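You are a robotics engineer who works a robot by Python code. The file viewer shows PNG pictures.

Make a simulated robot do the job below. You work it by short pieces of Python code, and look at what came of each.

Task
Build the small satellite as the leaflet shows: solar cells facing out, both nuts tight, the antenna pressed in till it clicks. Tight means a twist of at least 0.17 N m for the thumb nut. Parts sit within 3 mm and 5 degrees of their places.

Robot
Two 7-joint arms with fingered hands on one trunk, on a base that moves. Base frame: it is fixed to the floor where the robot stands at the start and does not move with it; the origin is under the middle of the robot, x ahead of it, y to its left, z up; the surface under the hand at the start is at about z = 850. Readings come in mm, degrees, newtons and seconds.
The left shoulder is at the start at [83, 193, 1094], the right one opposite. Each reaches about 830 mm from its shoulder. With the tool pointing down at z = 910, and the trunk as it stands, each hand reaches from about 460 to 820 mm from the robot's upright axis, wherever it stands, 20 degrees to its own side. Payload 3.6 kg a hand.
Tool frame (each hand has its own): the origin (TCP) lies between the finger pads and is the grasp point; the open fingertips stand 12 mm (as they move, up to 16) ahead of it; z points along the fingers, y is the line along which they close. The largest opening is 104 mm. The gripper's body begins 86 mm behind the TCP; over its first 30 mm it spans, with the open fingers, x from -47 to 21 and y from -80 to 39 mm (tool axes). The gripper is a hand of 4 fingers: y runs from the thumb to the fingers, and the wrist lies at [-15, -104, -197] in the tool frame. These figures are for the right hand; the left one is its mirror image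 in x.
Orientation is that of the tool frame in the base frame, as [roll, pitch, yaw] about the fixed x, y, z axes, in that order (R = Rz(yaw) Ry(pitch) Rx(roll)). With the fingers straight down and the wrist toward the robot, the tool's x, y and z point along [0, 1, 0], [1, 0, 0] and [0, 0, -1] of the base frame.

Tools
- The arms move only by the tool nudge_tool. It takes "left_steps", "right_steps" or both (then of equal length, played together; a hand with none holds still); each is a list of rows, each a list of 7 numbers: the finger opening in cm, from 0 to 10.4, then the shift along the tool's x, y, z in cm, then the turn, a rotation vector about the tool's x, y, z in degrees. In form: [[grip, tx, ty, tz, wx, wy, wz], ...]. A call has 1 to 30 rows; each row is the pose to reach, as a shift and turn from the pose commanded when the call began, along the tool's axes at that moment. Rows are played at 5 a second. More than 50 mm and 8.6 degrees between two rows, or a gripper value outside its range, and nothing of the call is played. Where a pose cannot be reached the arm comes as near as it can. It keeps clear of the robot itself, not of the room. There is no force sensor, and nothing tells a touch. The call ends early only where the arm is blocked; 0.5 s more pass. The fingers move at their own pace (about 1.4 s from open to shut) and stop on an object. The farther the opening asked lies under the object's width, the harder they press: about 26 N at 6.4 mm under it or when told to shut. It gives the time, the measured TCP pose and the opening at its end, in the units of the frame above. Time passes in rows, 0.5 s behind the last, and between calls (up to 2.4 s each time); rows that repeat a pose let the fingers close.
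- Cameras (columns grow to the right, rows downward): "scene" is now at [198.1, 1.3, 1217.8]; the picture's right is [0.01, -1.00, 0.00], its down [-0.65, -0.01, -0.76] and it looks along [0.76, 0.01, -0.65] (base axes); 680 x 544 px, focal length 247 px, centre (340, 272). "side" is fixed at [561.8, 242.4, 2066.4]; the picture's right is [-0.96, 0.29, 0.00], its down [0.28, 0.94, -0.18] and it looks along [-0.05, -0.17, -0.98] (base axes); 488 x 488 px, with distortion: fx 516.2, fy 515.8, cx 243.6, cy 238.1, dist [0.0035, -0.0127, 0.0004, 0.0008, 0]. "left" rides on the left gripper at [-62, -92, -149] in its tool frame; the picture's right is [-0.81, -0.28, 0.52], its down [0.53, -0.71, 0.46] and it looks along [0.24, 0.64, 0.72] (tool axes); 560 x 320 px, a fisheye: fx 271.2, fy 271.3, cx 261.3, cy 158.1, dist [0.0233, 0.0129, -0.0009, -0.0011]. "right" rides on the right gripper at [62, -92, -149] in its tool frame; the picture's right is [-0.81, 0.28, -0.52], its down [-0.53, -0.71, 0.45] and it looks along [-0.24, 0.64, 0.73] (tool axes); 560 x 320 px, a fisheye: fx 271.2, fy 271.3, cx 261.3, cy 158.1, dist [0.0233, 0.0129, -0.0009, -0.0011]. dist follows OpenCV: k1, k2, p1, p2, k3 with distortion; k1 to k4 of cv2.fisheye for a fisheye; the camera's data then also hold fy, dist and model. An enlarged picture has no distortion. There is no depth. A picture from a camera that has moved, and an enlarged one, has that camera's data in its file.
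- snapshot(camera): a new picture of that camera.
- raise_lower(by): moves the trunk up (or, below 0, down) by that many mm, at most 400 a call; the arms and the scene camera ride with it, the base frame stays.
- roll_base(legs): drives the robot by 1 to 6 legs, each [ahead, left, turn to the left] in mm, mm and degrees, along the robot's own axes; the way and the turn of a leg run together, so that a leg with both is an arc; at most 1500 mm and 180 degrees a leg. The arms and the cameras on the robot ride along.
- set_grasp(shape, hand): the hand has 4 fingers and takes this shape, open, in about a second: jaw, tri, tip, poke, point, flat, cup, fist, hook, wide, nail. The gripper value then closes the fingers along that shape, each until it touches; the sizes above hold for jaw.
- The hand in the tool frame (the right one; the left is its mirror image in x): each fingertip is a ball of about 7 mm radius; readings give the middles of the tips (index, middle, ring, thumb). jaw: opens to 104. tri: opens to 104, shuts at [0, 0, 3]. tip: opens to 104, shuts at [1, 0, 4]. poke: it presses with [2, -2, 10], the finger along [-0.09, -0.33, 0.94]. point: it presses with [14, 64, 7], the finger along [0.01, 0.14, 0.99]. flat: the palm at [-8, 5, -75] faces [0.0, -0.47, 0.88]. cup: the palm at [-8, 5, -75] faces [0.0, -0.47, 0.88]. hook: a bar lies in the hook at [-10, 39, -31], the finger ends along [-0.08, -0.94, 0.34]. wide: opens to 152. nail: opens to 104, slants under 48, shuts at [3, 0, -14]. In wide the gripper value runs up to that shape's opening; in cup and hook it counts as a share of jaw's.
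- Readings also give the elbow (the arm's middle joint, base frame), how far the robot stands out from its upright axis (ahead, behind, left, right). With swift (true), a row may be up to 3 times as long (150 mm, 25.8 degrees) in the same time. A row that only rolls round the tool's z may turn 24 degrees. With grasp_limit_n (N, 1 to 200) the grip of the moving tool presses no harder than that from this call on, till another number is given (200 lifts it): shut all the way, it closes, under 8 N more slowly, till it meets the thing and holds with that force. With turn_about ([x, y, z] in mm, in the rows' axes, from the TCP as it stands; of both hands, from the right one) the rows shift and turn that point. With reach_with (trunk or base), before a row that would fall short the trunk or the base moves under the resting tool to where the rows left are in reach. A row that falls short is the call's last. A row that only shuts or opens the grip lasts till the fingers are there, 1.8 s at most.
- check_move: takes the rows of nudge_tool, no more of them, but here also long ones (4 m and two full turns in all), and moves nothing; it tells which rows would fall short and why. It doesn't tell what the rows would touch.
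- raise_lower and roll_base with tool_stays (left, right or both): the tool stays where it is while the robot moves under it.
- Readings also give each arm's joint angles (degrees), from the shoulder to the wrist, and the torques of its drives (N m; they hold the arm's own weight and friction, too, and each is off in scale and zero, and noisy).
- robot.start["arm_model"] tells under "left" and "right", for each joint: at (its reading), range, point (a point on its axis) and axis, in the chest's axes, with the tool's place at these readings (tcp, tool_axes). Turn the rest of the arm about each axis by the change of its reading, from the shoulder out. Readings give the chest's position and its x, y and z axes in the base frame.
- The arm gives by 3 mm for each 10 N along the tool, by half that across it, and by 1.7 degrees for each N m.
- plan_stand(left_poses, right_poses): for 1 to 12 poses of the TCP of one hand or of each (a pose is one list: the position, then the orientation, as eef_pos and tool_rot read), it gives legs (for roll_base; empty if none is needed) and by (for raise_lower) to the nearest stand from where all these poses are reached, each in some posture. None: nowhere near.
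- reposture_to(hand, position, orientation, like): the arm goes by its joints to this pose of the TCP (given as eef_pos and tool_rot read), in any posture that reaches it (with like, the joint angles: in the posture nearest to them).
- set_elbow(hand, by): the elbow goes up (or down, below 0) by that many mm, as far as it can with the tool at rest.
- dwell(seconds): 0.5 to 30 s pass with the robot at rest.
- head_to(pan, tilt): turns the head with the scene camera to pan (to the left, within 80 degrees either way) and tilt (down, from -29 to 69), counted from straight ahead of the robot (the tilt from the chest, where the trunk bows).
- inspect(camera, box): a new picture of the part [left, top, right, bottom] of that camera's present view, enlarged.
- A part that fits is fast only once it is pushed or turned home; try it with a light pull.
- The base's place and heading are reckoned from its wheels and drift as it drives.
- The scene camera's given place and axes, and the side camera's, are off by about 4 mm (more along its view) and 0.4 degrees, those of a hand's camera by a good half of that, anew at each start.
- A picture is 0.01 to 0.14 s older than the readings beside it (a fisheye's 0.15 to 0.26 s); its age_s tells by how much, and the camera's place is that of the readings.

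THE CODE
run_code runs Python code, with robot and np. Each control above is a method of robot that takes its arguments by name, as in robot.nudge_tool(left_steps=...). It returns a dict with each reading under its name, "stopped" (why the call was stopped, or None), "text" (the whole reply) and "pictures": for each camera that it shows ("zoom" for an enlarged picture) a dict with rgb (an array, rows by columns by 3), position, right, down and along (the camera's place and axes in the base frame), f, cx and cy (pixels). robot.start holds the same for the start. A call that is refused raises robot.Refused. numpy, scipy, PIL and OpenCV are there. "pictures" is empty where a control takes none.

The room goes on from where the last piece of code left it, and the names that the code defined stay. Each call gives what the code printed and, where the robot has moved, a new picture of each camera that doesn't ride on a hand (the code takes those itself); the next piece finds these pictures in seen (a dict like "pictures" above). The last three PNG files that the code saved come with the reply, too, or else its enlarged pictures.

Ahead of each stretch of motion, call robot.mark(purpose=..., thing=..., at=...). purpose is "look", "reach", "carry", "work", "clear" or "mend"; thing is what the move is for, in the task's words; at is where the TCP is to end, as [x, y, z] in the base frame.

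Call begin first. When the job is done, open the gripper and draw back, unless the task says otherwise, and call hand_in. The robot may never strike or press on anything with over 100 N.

Request:
begin()

```text
The code runs in /workdir/runs/start0.
time_s: 0.0
left_eef_pos: [403.4, 286.3, 1104.1]
left_tool_rot: [-180.0, 0.1, 89.9]
left_grip_width: 103.7
left_shape: jaw
left_fingertips: [[-6.0, 57.9, 3.0], [11.1, 58.9, 3.8], [28.0, 59.6, 0.5], [0.6, -59.5, 1.6]]
left_joint angles: [108.6, 67.4, -22.2, 127.3, 86.6, -115.2, 48.2]
left_joint torques: [7.99, 2.76, 4.77, -1.07, -0.63, 0.53, 0.06]
left_elbow: [213.6, 474.3, 1084.7]
right_eef_pos: [563.1, -144.4, 1132.7]
right_tool_rot: [179.9, 0.0, 90.0]
right_grip_width: 103.8
right_shape: jaw
right_fingertips: [[6.6, 58.2, 2.8], [-10.1, 59.8, 3.6], [-28.4, 58.1, -0.1], [-0.2, -59.1, 1.6]]
right_joint angles: [132.3, 36.1, -57.3, 96.0, -111.3, 106.6, -129.7]
right_joint torques: [16.97, -1.48, 5.53, -0.09, -0.56, -0.55, 0.08]
right_elbow: [344.2, -355.8, 1154.2]
trunk travel left (down, up): [-325.0, 211.0]
robot x, y, heading: [-1.7, -0.7, -0.0]
stands out: [639.0, 279.0, 554.0, 434.0]
chest position: [66.4, 0.8, 1104.3]
chest axes: [[0.8388, 0.0, -0.5444], [0.0, 1.0, 0.0], [0.5444, 0.0, 0.8388]]
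head pan, tilt: [0.8, 40.8]
at 0 s; pictures: scene, side
```

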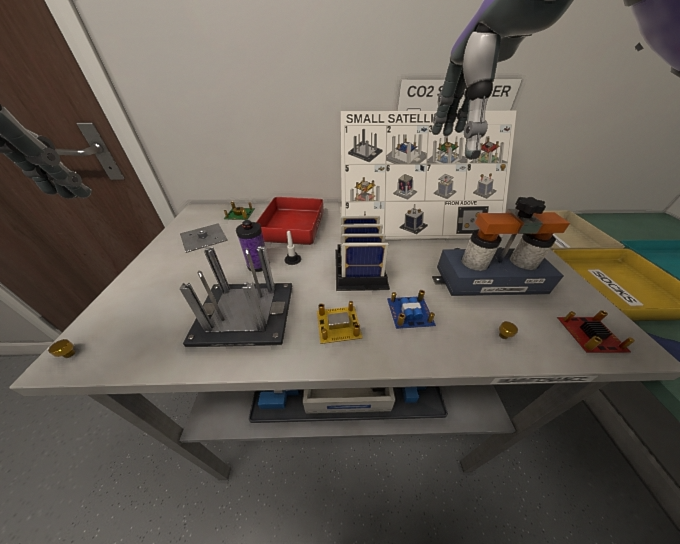

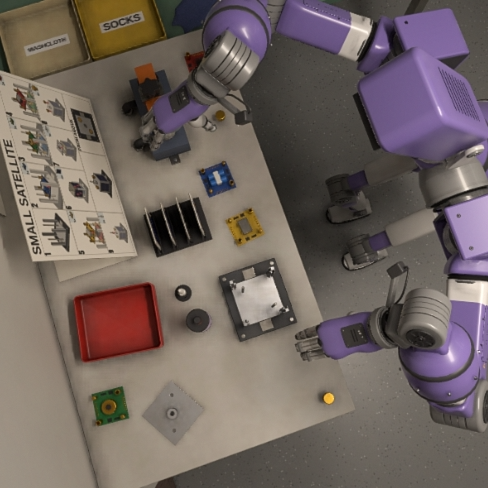

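```python
import numpy as np
from PIL import Image
print(robot.start.keys())
print(robot.start['arm_model'])
r=robot.inspect(camera='scene',box=[335,105,515,245])
print(r.keys()); print(r['text'])
Image.fromarray(r['pictures']['zoom']['rgb']).save('a.png')
r=robot.inspect(camera='side',box=[0,60,150,290])
Image.fromarray(r['pictures']['zoom']['rgb']).save('b.png')
print(r['text'])
```

```text
dict_keys(['stopped', 'text', 'time_s', 'left_eef_pos', 'left_tool_rot', 'left_grip_width', 'left_shape', 'left_fingertips', 'left_joint angles', 'left_joint torques', 'left_elbow', 'right_eef_pos', 'right_tool_rot', 'right_grip_width', 'right_shape', 'right_fingertips', 'right_joint angles', 'right_joint torques', 'right_elbow', 'trunk travel left (down, up)', 'robot x, y, heading', 'stands out', 'chest position', 'chest axes', 'head pan, tilt', 'pictures', 'arm_model'])
{'left': {'at': [108.6, 67.39, -22.17, 127.33, 86.61, -115.17, 48.23], 'range': [[-66.0, 170.0], [-23.0, 147.0], [-147.0, 147.0], [2.0, 144.0], [-164.0, 164.0], [-115.0, 115.0], [-172.0, 172.0]], 'point': [[20.0, 124.6, 0.0], [20.0, 192.6, 0.0], [54.1, 279.0, 11.5], [134.7, 476.4, 67.1], [125.9, 433.0, 153.0], [88.1, 300.8, 292.5], [139.8, 300.8, 273.6]], 'axis': [[0.0, -1.0, 0.0], [-0.319, 0.0, 0.9478], [-0.3643, -0.9232, -0.1226], [0.9306, -0.356, -0.085], [0.1932, 0.6751, -0.712], [-0.2552, -0.6661, -0.7009], [-0.9396, 0.0, 0.3422]], 'slides': [False, False, False, False, False, False, False], 'tcp': [283.1, 285.8, 183.9], 'tool_axes': [[0.0, 1.0, 0.0001], [0.8388, 0.0, 0.5445], [0.5445, 0.0001, -0.8388]]}, 'right': {'at': [132.3, 36.07, -57.33, 95.97, -111.33, 106.56, -129.67], 'range': [[-66.0, 170.0], [-23.0, 147.0], [-147.0, 147.0], [2.0, 144.0], [-164.0, 164.0], [-115.0, 115.0], [-172.0, 172.0]], 'point':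 [[20.0, -124.6, 0.0], [20.0, -192.6, 0.0], [76.0, -247.7, 50.9], [206.6, -356.4, 191.1], [218.6, -303.4, 271.0], [207.0, -158.9, 402.7], [258.7, -158.9, 383.9]], 'axis': [[0.0, -1.0, 0.0], [0.673, 0.0, -0.7397], [0.5979, -0.5887, 0.544], [-0.8016, -0.4363, 0.4088], [-0.0589, 0.738, 0.6722], [-0.2627, 0.6382, -0.7237], [0.9399, -0.0002, -0.3414]], 'slides': [False, False, False, False, False, False, False], 'tcp': [402.1, -144.0, 294.3], 'tool_axes': [[0.0002, 1.0, -0.0003], [0.8383, 0.0, 0.5452], [0.5452, -0.0003, -0.8383]]}}
dict_keys(['stopped', 'text', '3.78 times; it has an f, cx and cy of its own', 'pictures'])
3.78 times; it has an f, cx and cy of its own
2.12 times; it has an f, cx and cy of its own
at 0 s; pictures: a.png, b.png
```

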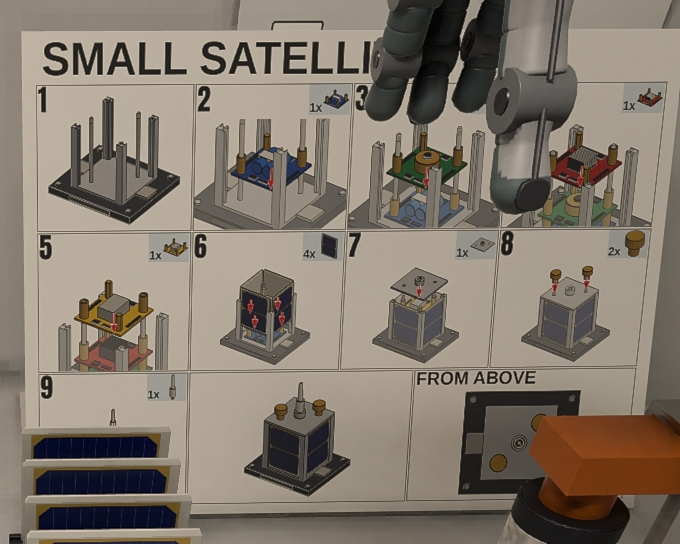

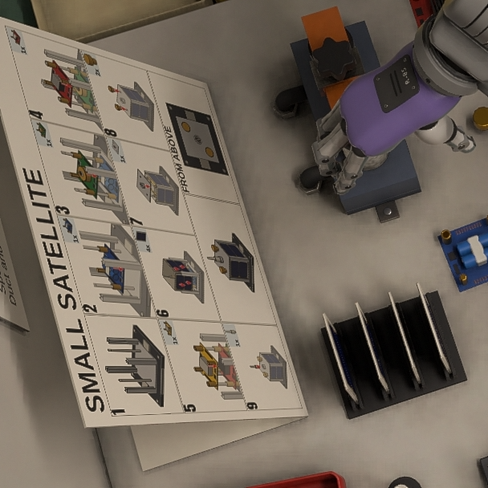

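```python
def zoom(cam,box,name=None,up=1):
    r=robot.inspect(camera=cam,box=box)
    p=r['pictures']['zoom']
    if name:
        im=Image.fromarray(p['rgb'])
        if up!=1: im=im.resize((int(im.width*up),int(im.height*up)),Image.LANCZOS)
        im.save(name)
    return p
p=zoom('scene',[342,122,430,170],'a.png',1.6)
print({k:(v if k!='rgb' else v.shape) for k,v in p.items()})
p=zoom('scene',[425,122,513,170],'b.png',1.6)
p=zoom('scene',[342,160,430,208],'c.png',1.6)
```

```text
{'position': array([ 198.1,    1.3, 1217.8]), 'right': array([ 0.0147, -0.9999,  0.    ]), 'down': array([-0.6529, -0.0096, -0.7574]), 'along': array([ 0.7573,  0.0112, -0.653 ]), 'f': 1910.9, 'cx': -15.5, 'cy': 1245.6, 'age_s': 0.026, 'rgb': (544, 680, 3)}
at 0 s; pictures: a.png, b.png, c.png
```

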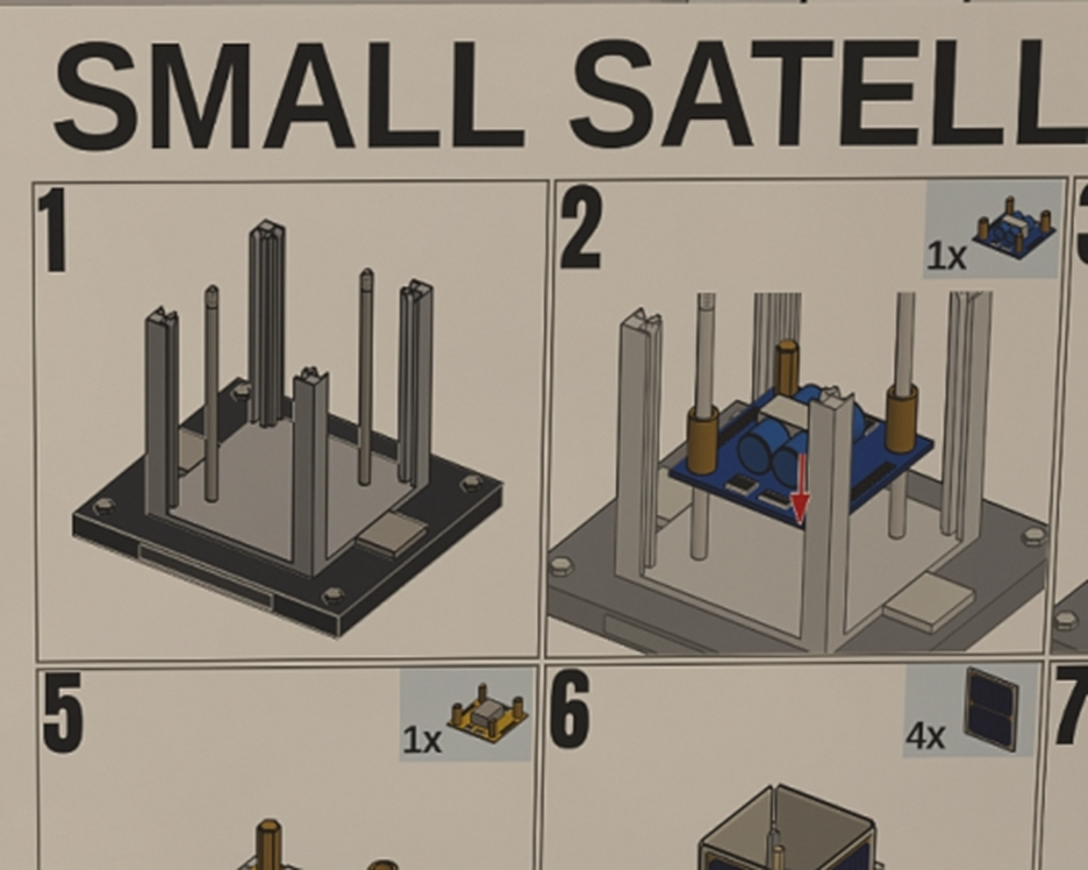

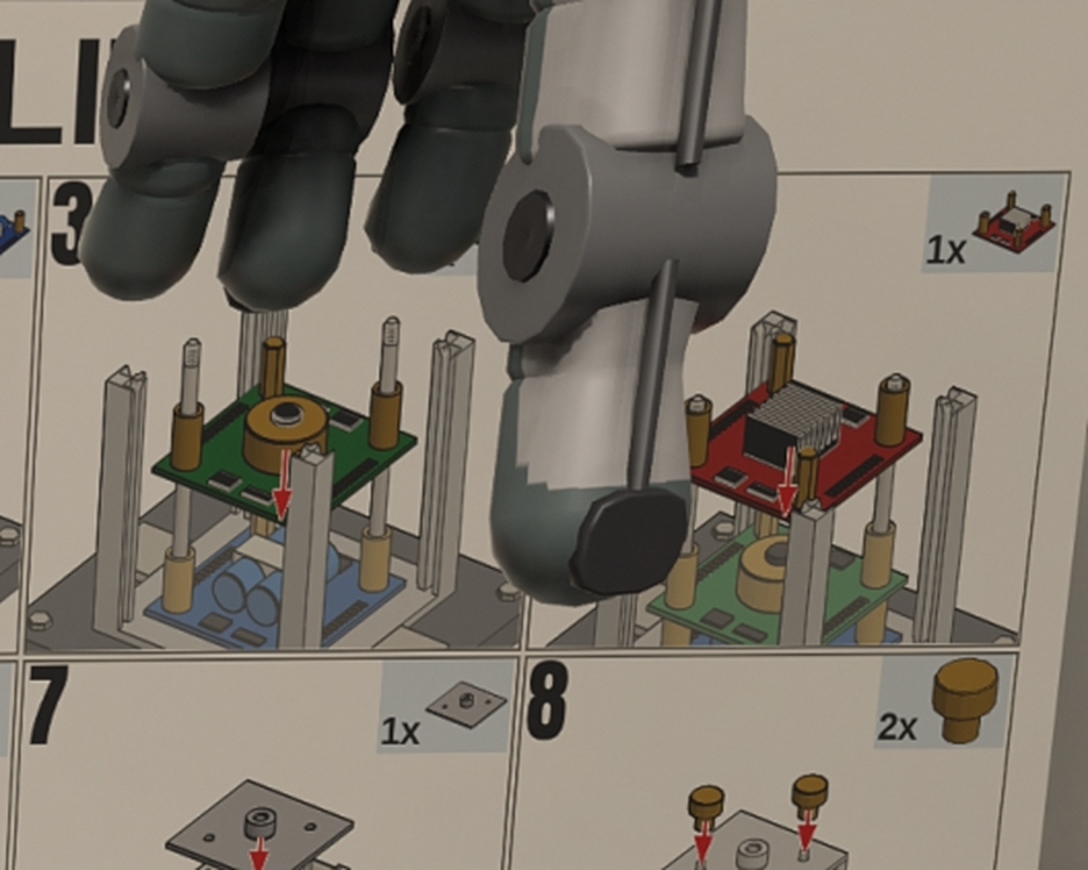

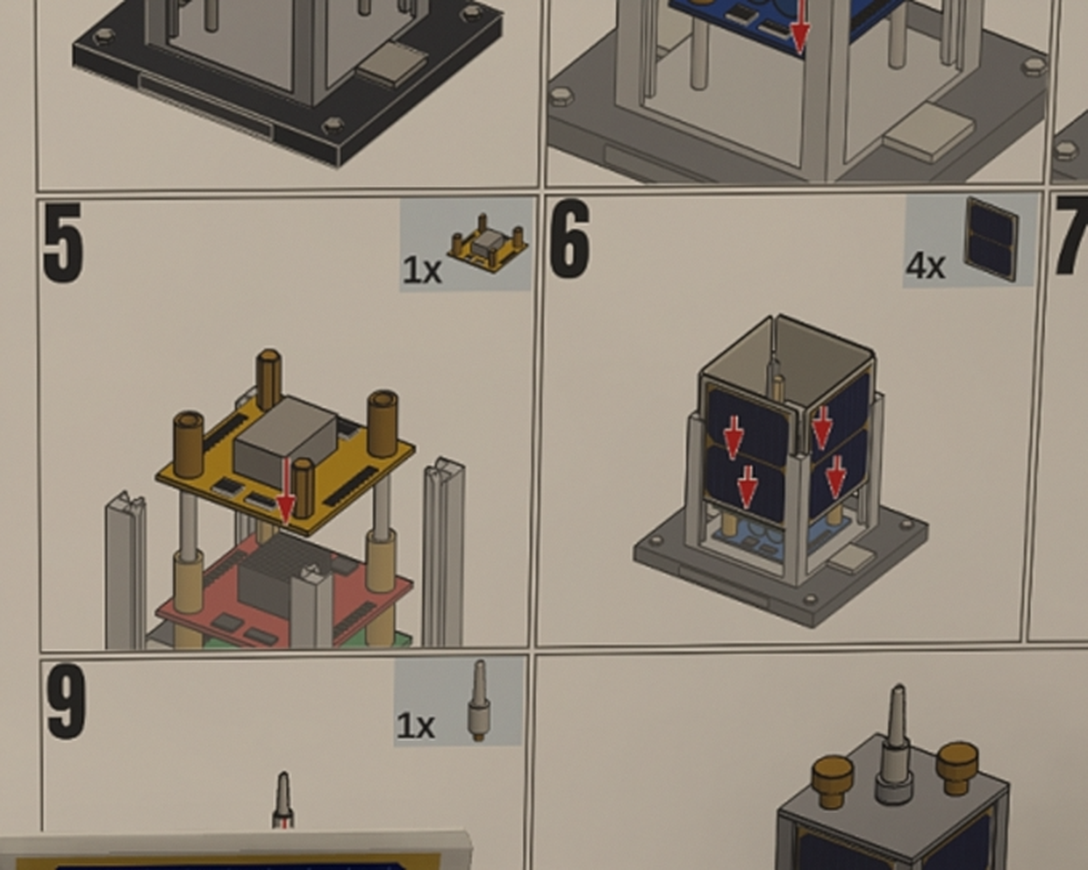

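```python
p=zoom('scene',[422,160,510,208],'a.png',1.6)
p=zoom('scene',[385,198,505,242],'b.png',1.6)
p=zoom('scene',[170,235,310,355],'c.png',1.6)
```

```text
at 0 s; pictures: a.png, b.png, c.png
```

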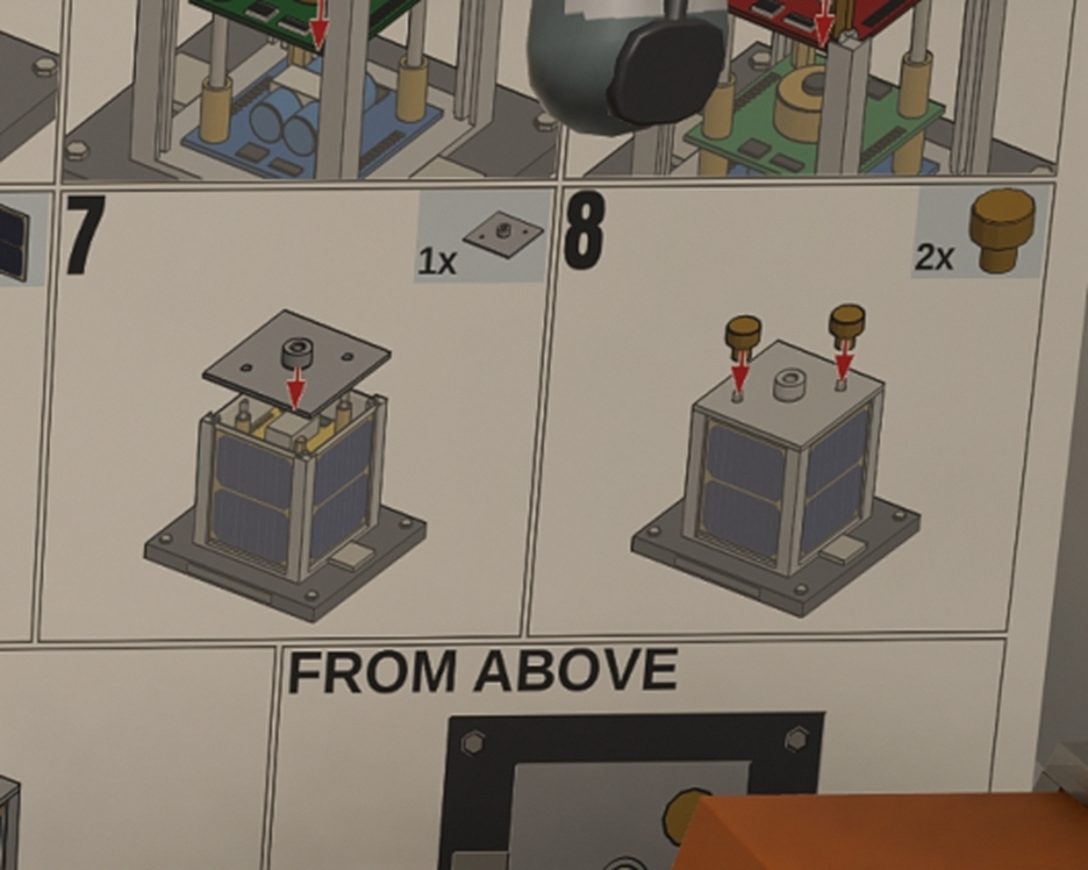

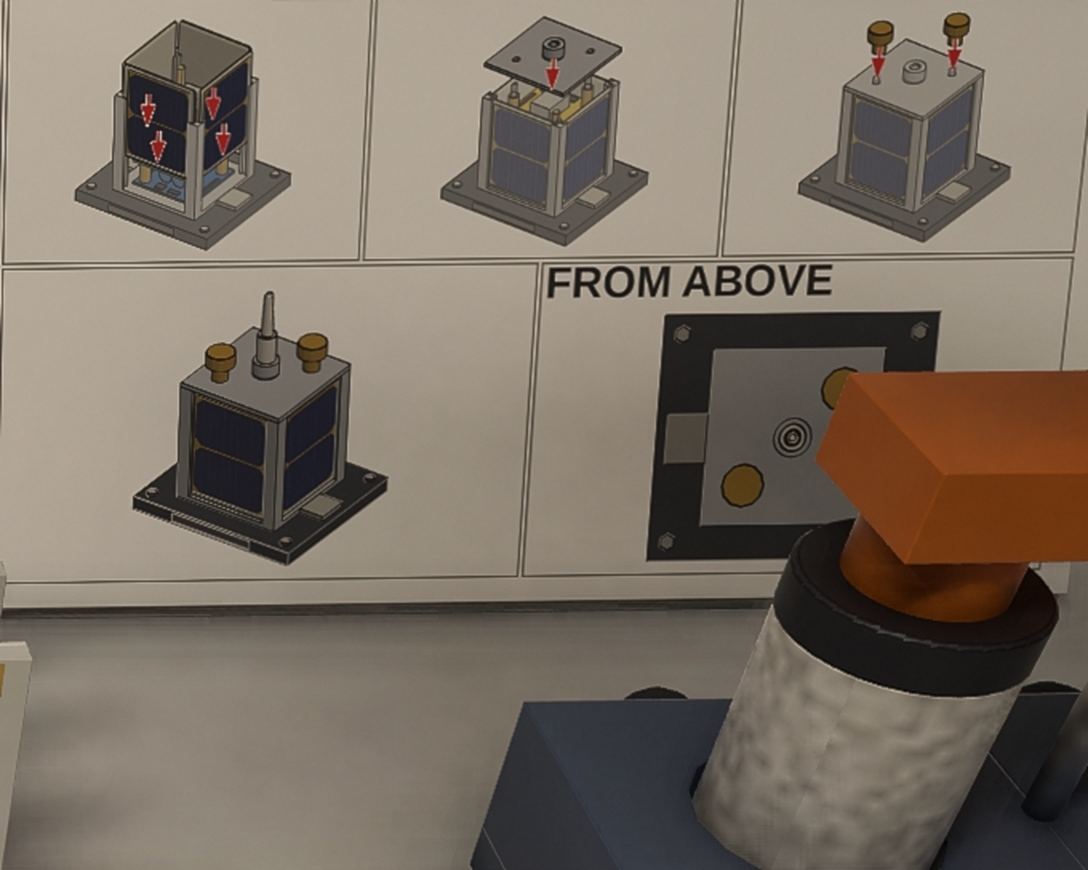

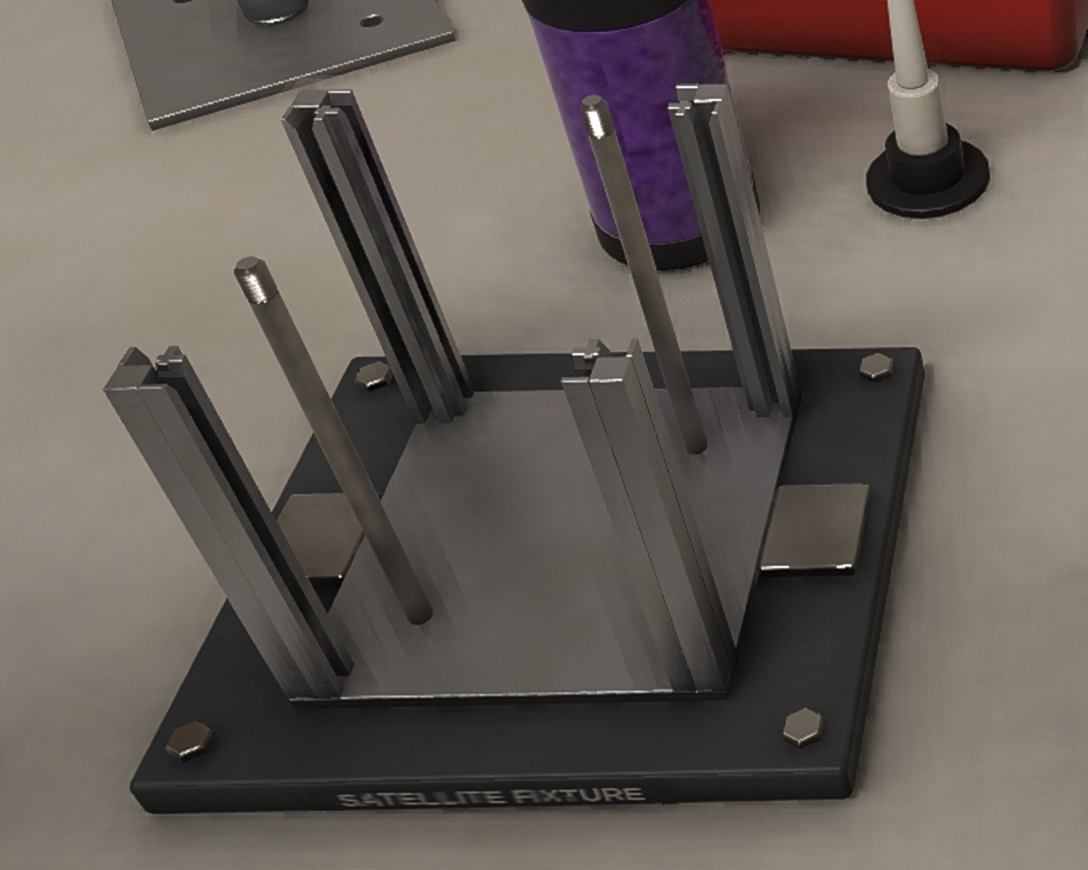

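```python
p=zoom('scene',[305,280,445,355],'a.png',1.6)
p=zoom('scene',[320,205,410,300],'b.png',1.6)
p=zoom('scene',[170,190,320,280],'c.png',1.6)
```

```text
at 0 s; pictures: a.png, b.png, c.png
```

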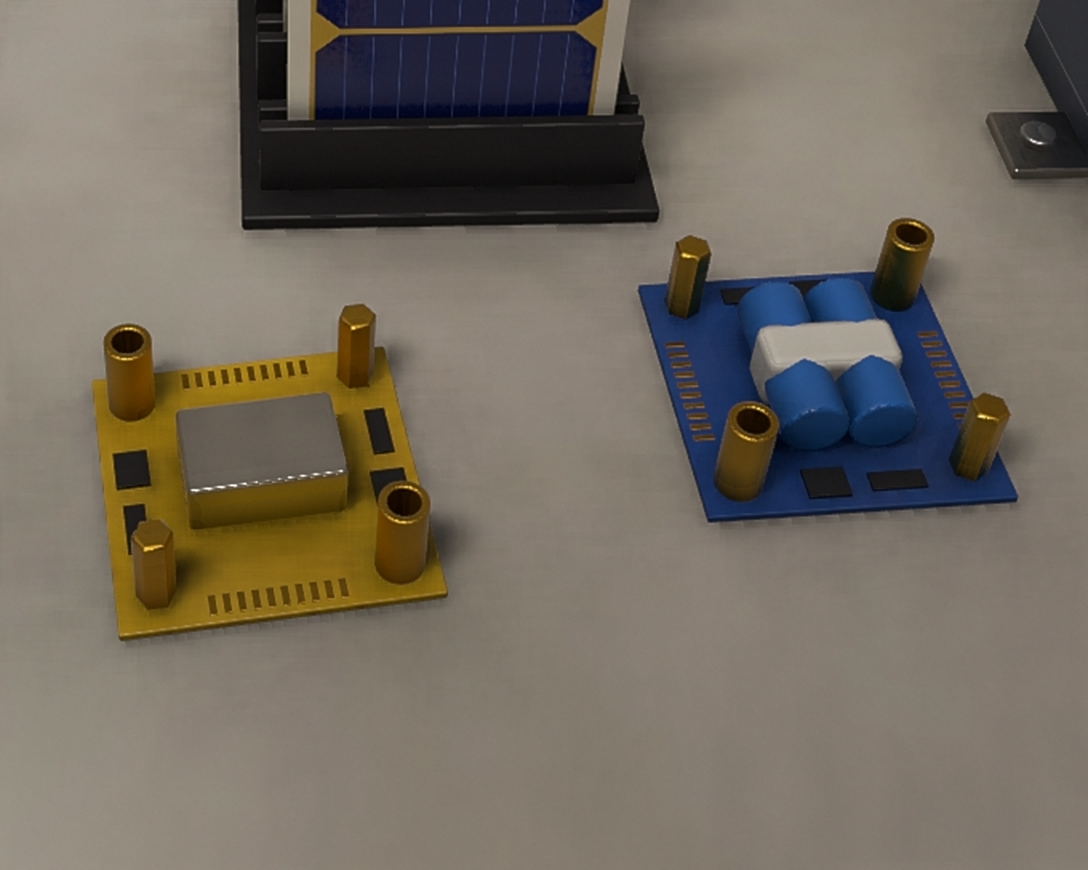

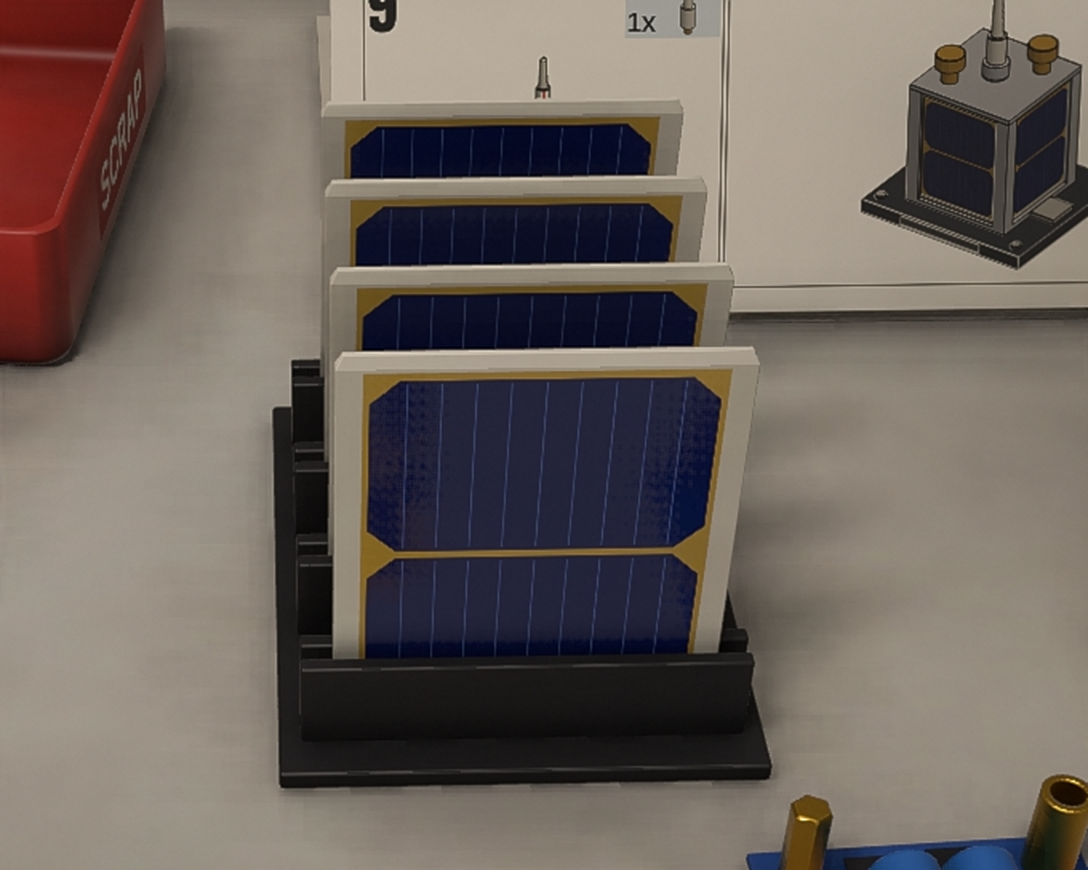

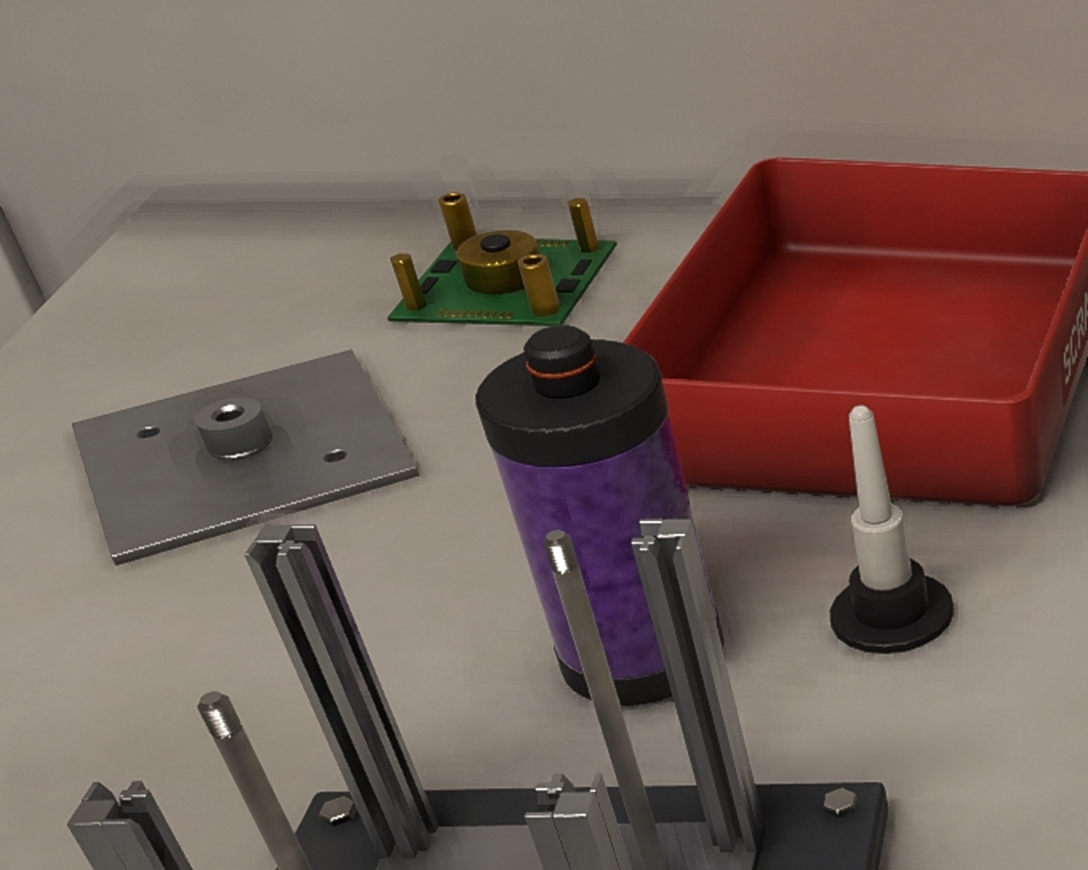

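```python
p=zoom('side',[205,250,305,350],'a.png',2)
p=zoom('side',[135,150,275,270],'b.png',2)
p=zoom('side',[80,340,220,460],'c.png',2)
```

```text
at 0 s; pictures: a.png, b.png, c.png
```

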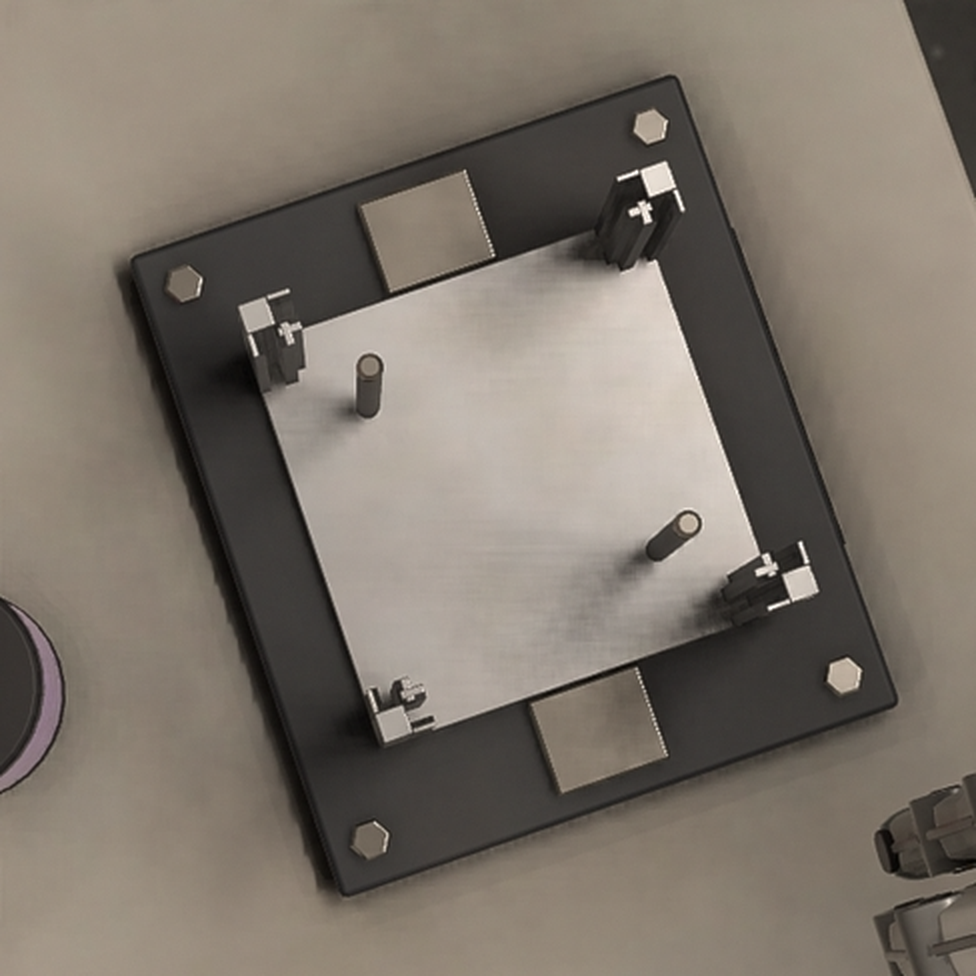

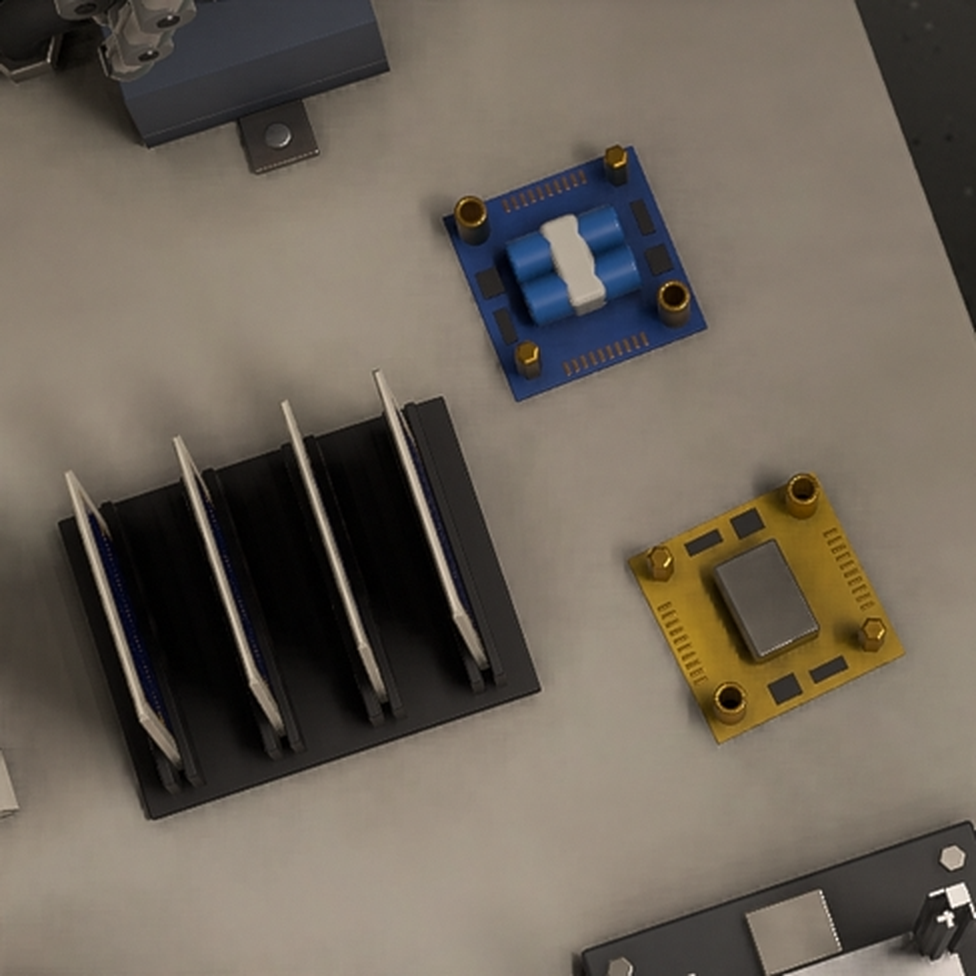

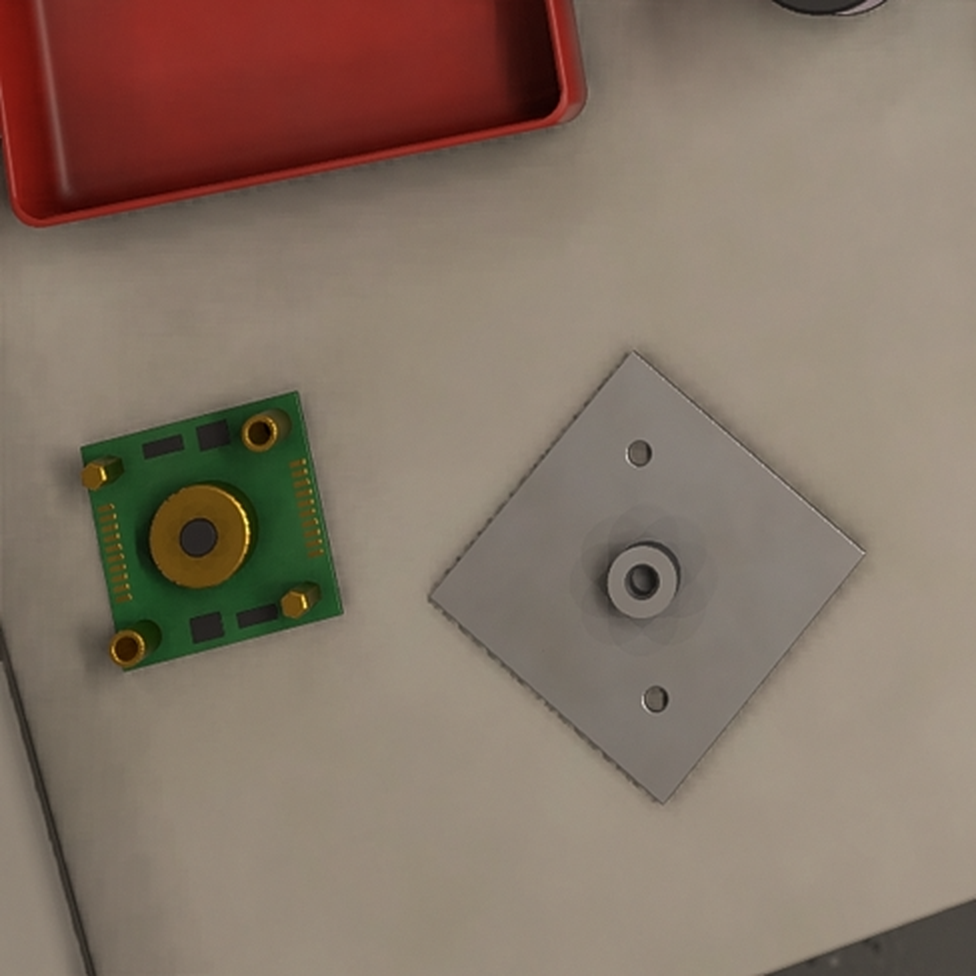

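```python
p=zoom('scene',[485,295,645,375],'a.png',1.6)
r=robot.snapshot(camera='left'); print(r['text']); L0=r['pictures']['left']
print({k:(v if k!='rgb' else v.shape) for k,v in L0.items()})
r=robot.snapshot(camera='right'); R0=r['pictures']['right']
im=np.vstack([L0['rgb'],R0['rgb']])
Image.fromarray(im).resize((1120,1280),Image.LANCZOS).save('b.png')
p=zoom('scene',[35,320,95,375],'c.png',1)
```

```text
taken
{'position': array([ 310.6,  224. , 1254.1]), 'right': array([-0.2751, -0.8107, -0.5168]), 'down': array([-0.7133,  0.5325, -0.4556]), 'along': array([ 0.6445,  0.2433, -0.7248]), 'f': 271.2, 'cx': 261.3, 'cy': 158.1, 'fy': 271.3, 'dist': array([ 0.0233,  0.0129, -0.0009, -0.0011]), 'model': 'fisheye', 'age_s': 0.189, 'rgb': (320, 560, 3)}
at 0 s; pictures: a.png, b.png, c.png
```

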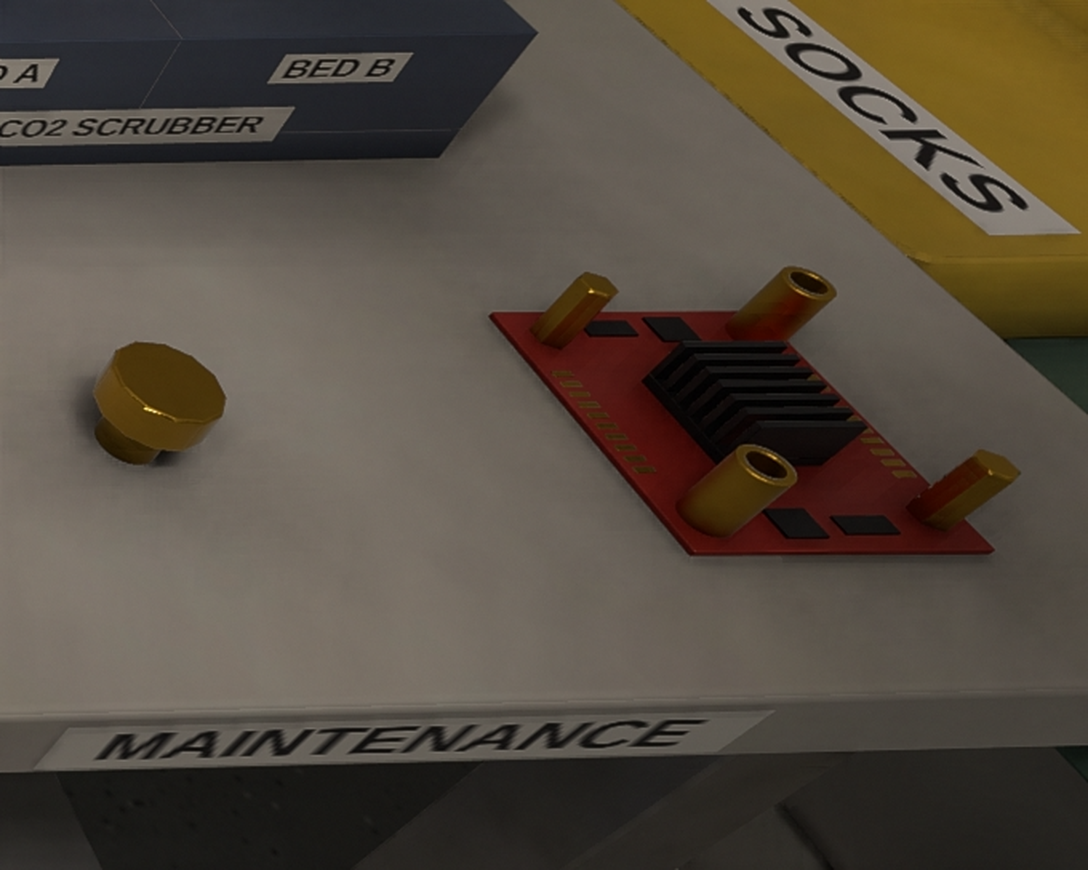

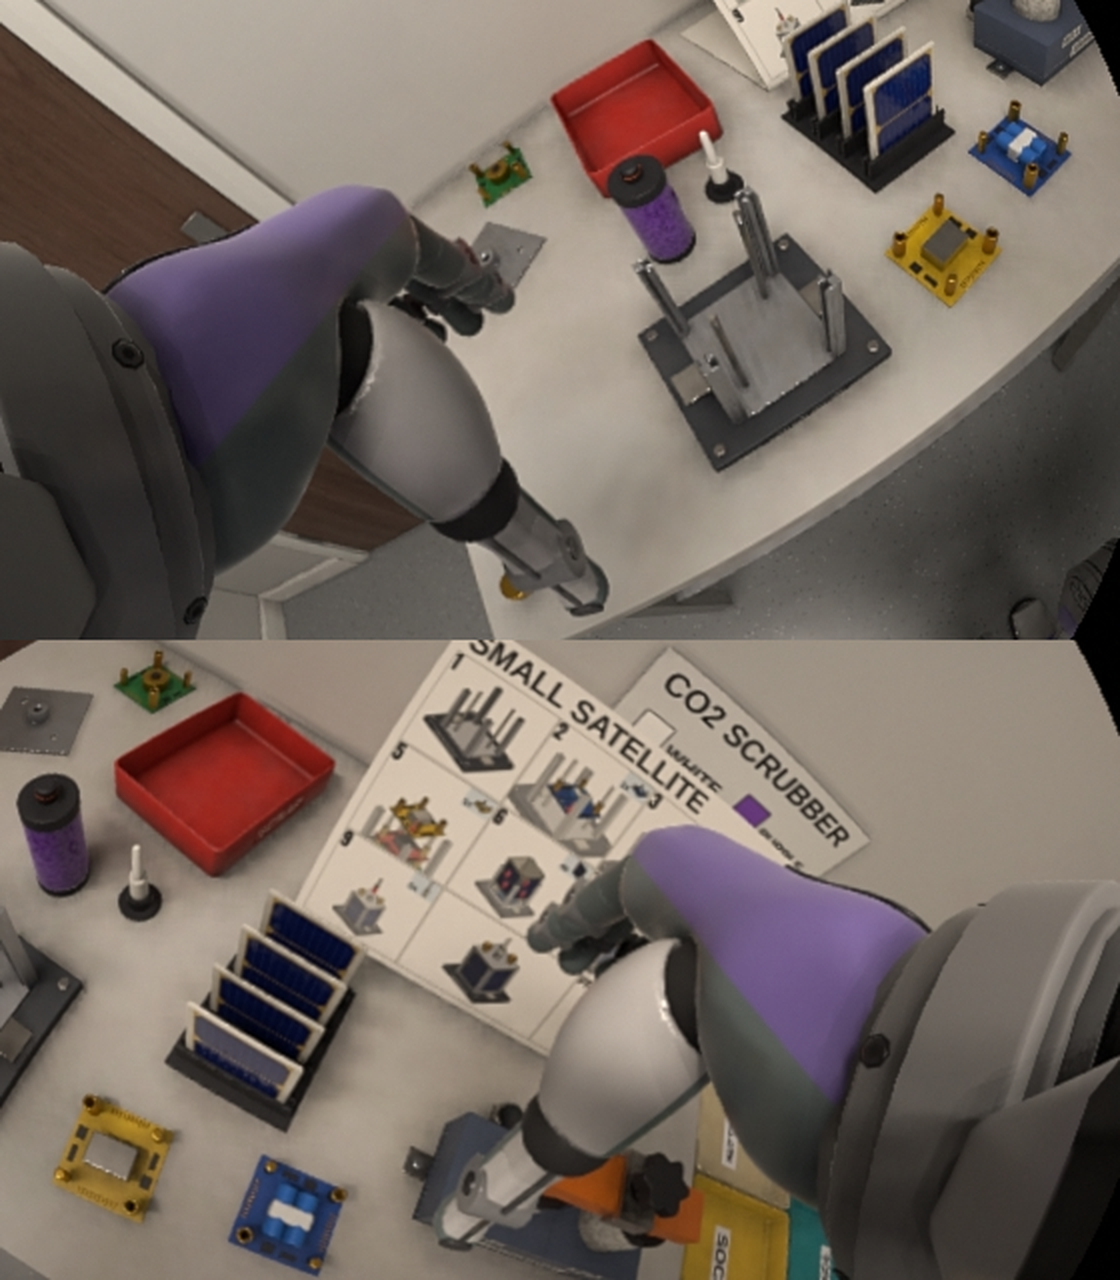

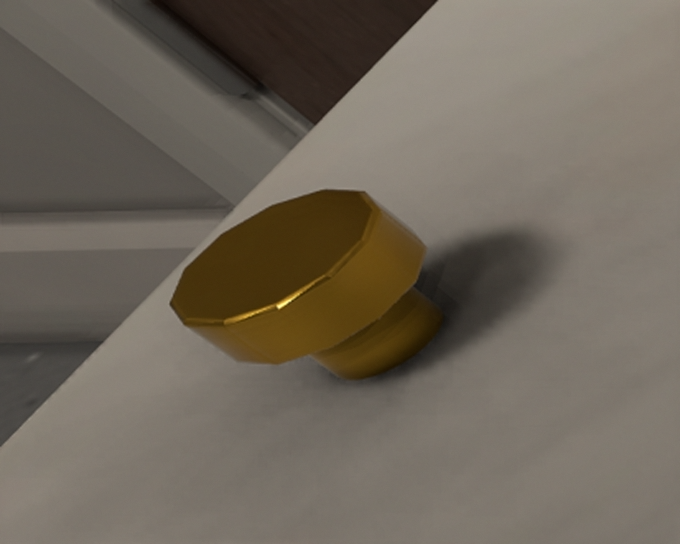

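```python
import cv2, pickle, copy
from scipy.spatial.transform import Rotation as Rot
from scipy.optimize import least_squares
from PIL import ImageDraw
np.set_printoptions(precision=2,suppress=True,linewidth=160)
def Rm(rpy): return Rot.from_euler('xyz',rpy,degrees=True).as_matrix()
def camR(p):
    M=np.array([p['right'],p['down'],p['along']],float).T
    U,_,Vt=np.linalg.svd(M); return U@Vt
def ray(p,u,v,up=1):
    # u,v in an image enlarged by 'up'
    u=(u)/up; v=(v)/up
    d=np.array([(u-p['cx'])/p['f'],(v-p['cy'])/p.get('fy',p['f']),1.0])
    d=camR(p)@d
    return np.array(p['position'],float),d/np.linalg.norm(d)
def onz(p,u,v,z,up=1):
    o,d=ray(p,u,v,up); return o+d*(z-o[2])/d[2]
def tri(rays):
    A=np.zeros((3,3));b=np.zeros(3)
    for o,d in rays:
        M=np.eye(3)-np.outer(d,d);A+=M;b+=M@o
    X=np.linalg.solve(A,b)
    return X,[round(float(np.linalg.norm(np.cross(X-o,d))),2) for o,d in rays]
def proj(p,X,up=1):
    q=(np.atleast_2d(X)-p['position'])@camR(p)
    return np.stack([p['cx']+p['f']*q[:,0]/q[:,2],p['cy']+p.get('fy',p['f'])*q[:,1]/q[:,2]],1)*up
Z={}
Z['sc_frame']=zoom('scene',[170,235,310,355])
Z['sd_frame']=zoom('side',[205,250,305,350])
Z['sc_by']=zoom('scene',[305,280,445,355])
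Z['sd_by']=zoom('side',[135,150,275,270])
Z['sc_rack']=zoom('scene',[320,205,410,300])
Z['sc_far']=zoom('scene',[170,190,320,280])
Z['sd_far']=zoom('side',[80,340,220,460])
Z['sc_red']=zoom('scene',[485,295,645,375])
Z['sc_nut']=zoom('scene',[35,320,95,375])
def T(name,a,ua,b,ub):
    X,e=tri([ray(Z[a],*ua,1.6),ray(Z[b],*ub,2)]); print(name,X,e); return X
T('bolt NL','sc_frame',(188,740),'sd_frame',(843,676))
T('bolt NR','sc_frame',(802,724),'sd_frame',(650,126))
T('bolt FR','sc_frame',(876,364),'sd_frame',(184,284))
T('bolt FL','sc_frame',(372,373),'sd_frame',(370,839))
T('rod NL','sc_frame',(249,264),'sd_frame',(687,523))
T('rod FR','sc_frame',(593,101),'sd_frame',(370,366))
T('rod NL base','sc_frame',(420,616),'sd_frame',(657,549))
T('rod FR base','sc_frame',(696,447),'sd_frame',(368,406))
T('rail NL','sc_frame',(128,378),'sd_frame',(801,583))
T('rail NR','sc_frame',(611,368),'sd_frame',(657,178))
T('rail FR','sc_frame',(711,92),'sd_frame',(256,314))
T('rail FL','sc_frame',(311,98),'sd_frame',(393,723))
T('base NL','sc_frame',(131,787),'sd_frame',(897,705))
T('base NR','sc_frame',(853,773),'sd_frame',(677,75))
T('base FR','sc_frame',(920,349),'sd_frame',(132,260))
print()
T('blue tube NL','sc_by',(752,420),'sd_by',(674,296))
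T('blue tube FR','sc_by',(910,234),'sd_by',(470,212))
T('blue hex NR','sc_by',(989,405),'sd_by',(616,156))
T('blue hex FL','sc_by',(692,246),'sd_by',(528,352))
T('blue NL','sc_by',(708,517),'sd_by',(706,328))
T('blue NR','sc_by',(1017,497),'sd_by',(633,147))
T('blue FL','sc_by',(639,286),'sd_by',(517,400))
T('blue strap','sc_by',(827,342),'sd_by',(573,258))
print()
T('y tube FL','sc_by',(127,340),'sd_by',(730,697))
T('y tube NR','sc_by',(404,498),'sd_by',(802,489))
T('y hex FR','sc_by',(357,315),'sd_by',(659,558))
T('y hex NL','sc_by',(152,533),'sd_by',(873,630))
T('y NL','sc_by',(120,635),'sd_by',(906,654))
T('y FL','sc_by',(93,381),'sd_by',(718,743))
T('y FR','sc_by',(384,347),'sd_by',(629,559))
T('y box NL','sc_by',(187,489),'sd_by',(816,630))
T('y box NR','sc_by',(346,472),'sd_by',(773,539))
T('y box FR','sc_by',(329,393),'sd_by',(715,565))
T('y box FL','sc_by',(177,408),'sd_by',(760,657))
print()
T('g tube FL','sc_far',(452,198),'sd_far',(127,648))
T('g tube NR','sc_far',(533,260),'sd_far',(260,431))
T('g hub','sc_far',(495,241),'sd_far',(197,537))
T('lid boss','sc_far',(228,412),'sd_far',(641,581))
T('lid h1','sc_far',(148,432),'sd_far',(656,698))
T('lid h2','sc_far',(335,455),'sd_far',(639,452))
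T('lid c','sc_far',(114,557),'sd_far',(865,551))
T('lid c','sc_far',(417,468),'sd_far',(633,351))
T('lid c','sc_far',(351,351),'sd_far',(429,597))
T('lid c','sc_far',(73,424),'sd_far',(663,804))
print()
T('p1 L','sc_rack',(341,355),'sd_by',(458,614))
T('p1 R','sc_rack',(753,349),'sd_by',(377,372))
T('p2 L','sc_rack',(336,269),'sd_by',(362,647))
T('p2 R','sc_rack',(728,267),'sd_by',(285,403))
T('p3 L','sc_rack',(331,182),'sd_by',(255,681))
T('p3 R','sc_rack',(702,180),'sd_by',(177,438))
T('p4 L','sc_rack',(326,104),'sd_by',(144,715))
T('p4 R','sc_rack',(679,102),'sd_by',(70,473))
```

```text
bolt NL [444.35 253.51 859.65] [6.11, 6.11]
bolt NR [451.2  113.38 856.28] [3.55, 3.55]
bolt FR [570.56 117.42 860.08] [2.82, 2.82]
bolt FL [563.65 257.21 862.71] [5.22, 5.22]
rod NL [478.7  211.77 976.88] [5.04, 5.04]
rod FR [535.6  158.98 977.35] [3.53, 3.53]
rod NL base [478.83 212.02 861.74] [5.18, 5.18]
rod FR base [536.   159.08 861.99] [3.89, 3.89]
rail NL [457.52 230.96 964.79] [5.43, 5.43]
rail NR [462.59 136.62 962.88] [3.76, 3.76]
rail FR [556.25 139.69 965.36] [3.15, 3.15]
rail FL [551.81 233.82 966.42] [4.66, 4.66]
base NL [433.85 263.44 856.08] [5.91, 5.91]
base NR [441.28 101.49 850.09] [2.22, 2.22]
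base FR [581.18 107.41 855.9 ] [2.37, 2.37]

blue tube NL [ 487.47 -104.87  865.18] [1.5, 1.5]
blue tube FR [ 546.54 -154.24  867.64] [2.18, 2.18]
blue hex NR [ 492.13 -159.9   865.97] [2.46, 2.46]
blue hex FL [541.48 -99.08 867.74] [1.1, 1.1]
blue NL [478.5  -97.27 840.11] [1.17, 1.17]
blue NR [ 483.93 -169.74  842.05] [2.87, 2.87]
blue FL [549.62 -89.92 844.22] [0.84, 0.84]
blue strap [ 516.85 -129.52  859.68] [1.28, 1.28]

y tube FL [509.09  39.28 867.44] [1.75, 1.75]
y tube NR [464.95 -24.8  864.46] [0.33, 0.33]
y hex FR [518.78 -15.31 865.97] [0.46, 0.46]
y hex NL [455.69  30.29 863.73] [1.52, 1.52]
y NL [445.06  37.67 840.23] [1.68, 1.68]
y FL [516.54  49.5  843.46] [1.87, 1.87]
y FR [528.09 -22.93 843.67] [0.31, 0.31]
y box NL [473.7   23.45 856.02] [1.68, 1.68]
y box NR [478.89 -12.44 855.73] [0.62, 0.62]
y box FR [500.72  -8.77 858.07] [0.8, 0.8]
y box FL [495.06  27.12 858.97] [1.33, 1.33]

g tube FL [923.21 344.83 878.19] [4.49, 4.49]
g tube NR [867.07 292.69 877.83] [4.14, 4.14]
g hub [895.7  318.94 871.93] [4.42, 4.42]
lid boss [763.23 373.54 869.55] [5.36, 5.36]
lid h1 [770.06 411.13 856.48] [5.71, 5.71]
lid h2 [755.85 335.98 855.96] [5.05, 5.05]
lid c [693.55 387.12 854.81] [5.68, 5.68]
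lid c [749.97 304.54 854.25] [4.53, 4.53]
lid c [832.7  360.05 855.31] [5.17, 5.17]
lid c [776.48 442.93 855.69] [5.78, 5.78]

p1 L [587.85   1.73 952.45] [0.09, 0.09]
p1 R [590.94 -82.65 952.43] [1.12, 1.12]
p2 L [619.72   3.17 953.15] [0.26, 0.26]
p2 R [621.8  -81.19 952.9 ] [1.15, 1.15]
p3 L [654.74   4.41 954.43] [0.06, 0.06]
p3 R [657.73 -79.7  953.68] [1.02, 1.02]
p4 L [690.78   5.45 955.04] [0.45, 0.45]
p4 R [693.16 -78.17 954.58] [0.98, 0.98]
at 0 s; pictures: 026_zoom.png, 027_zoom.png, 028_zoom.png
```

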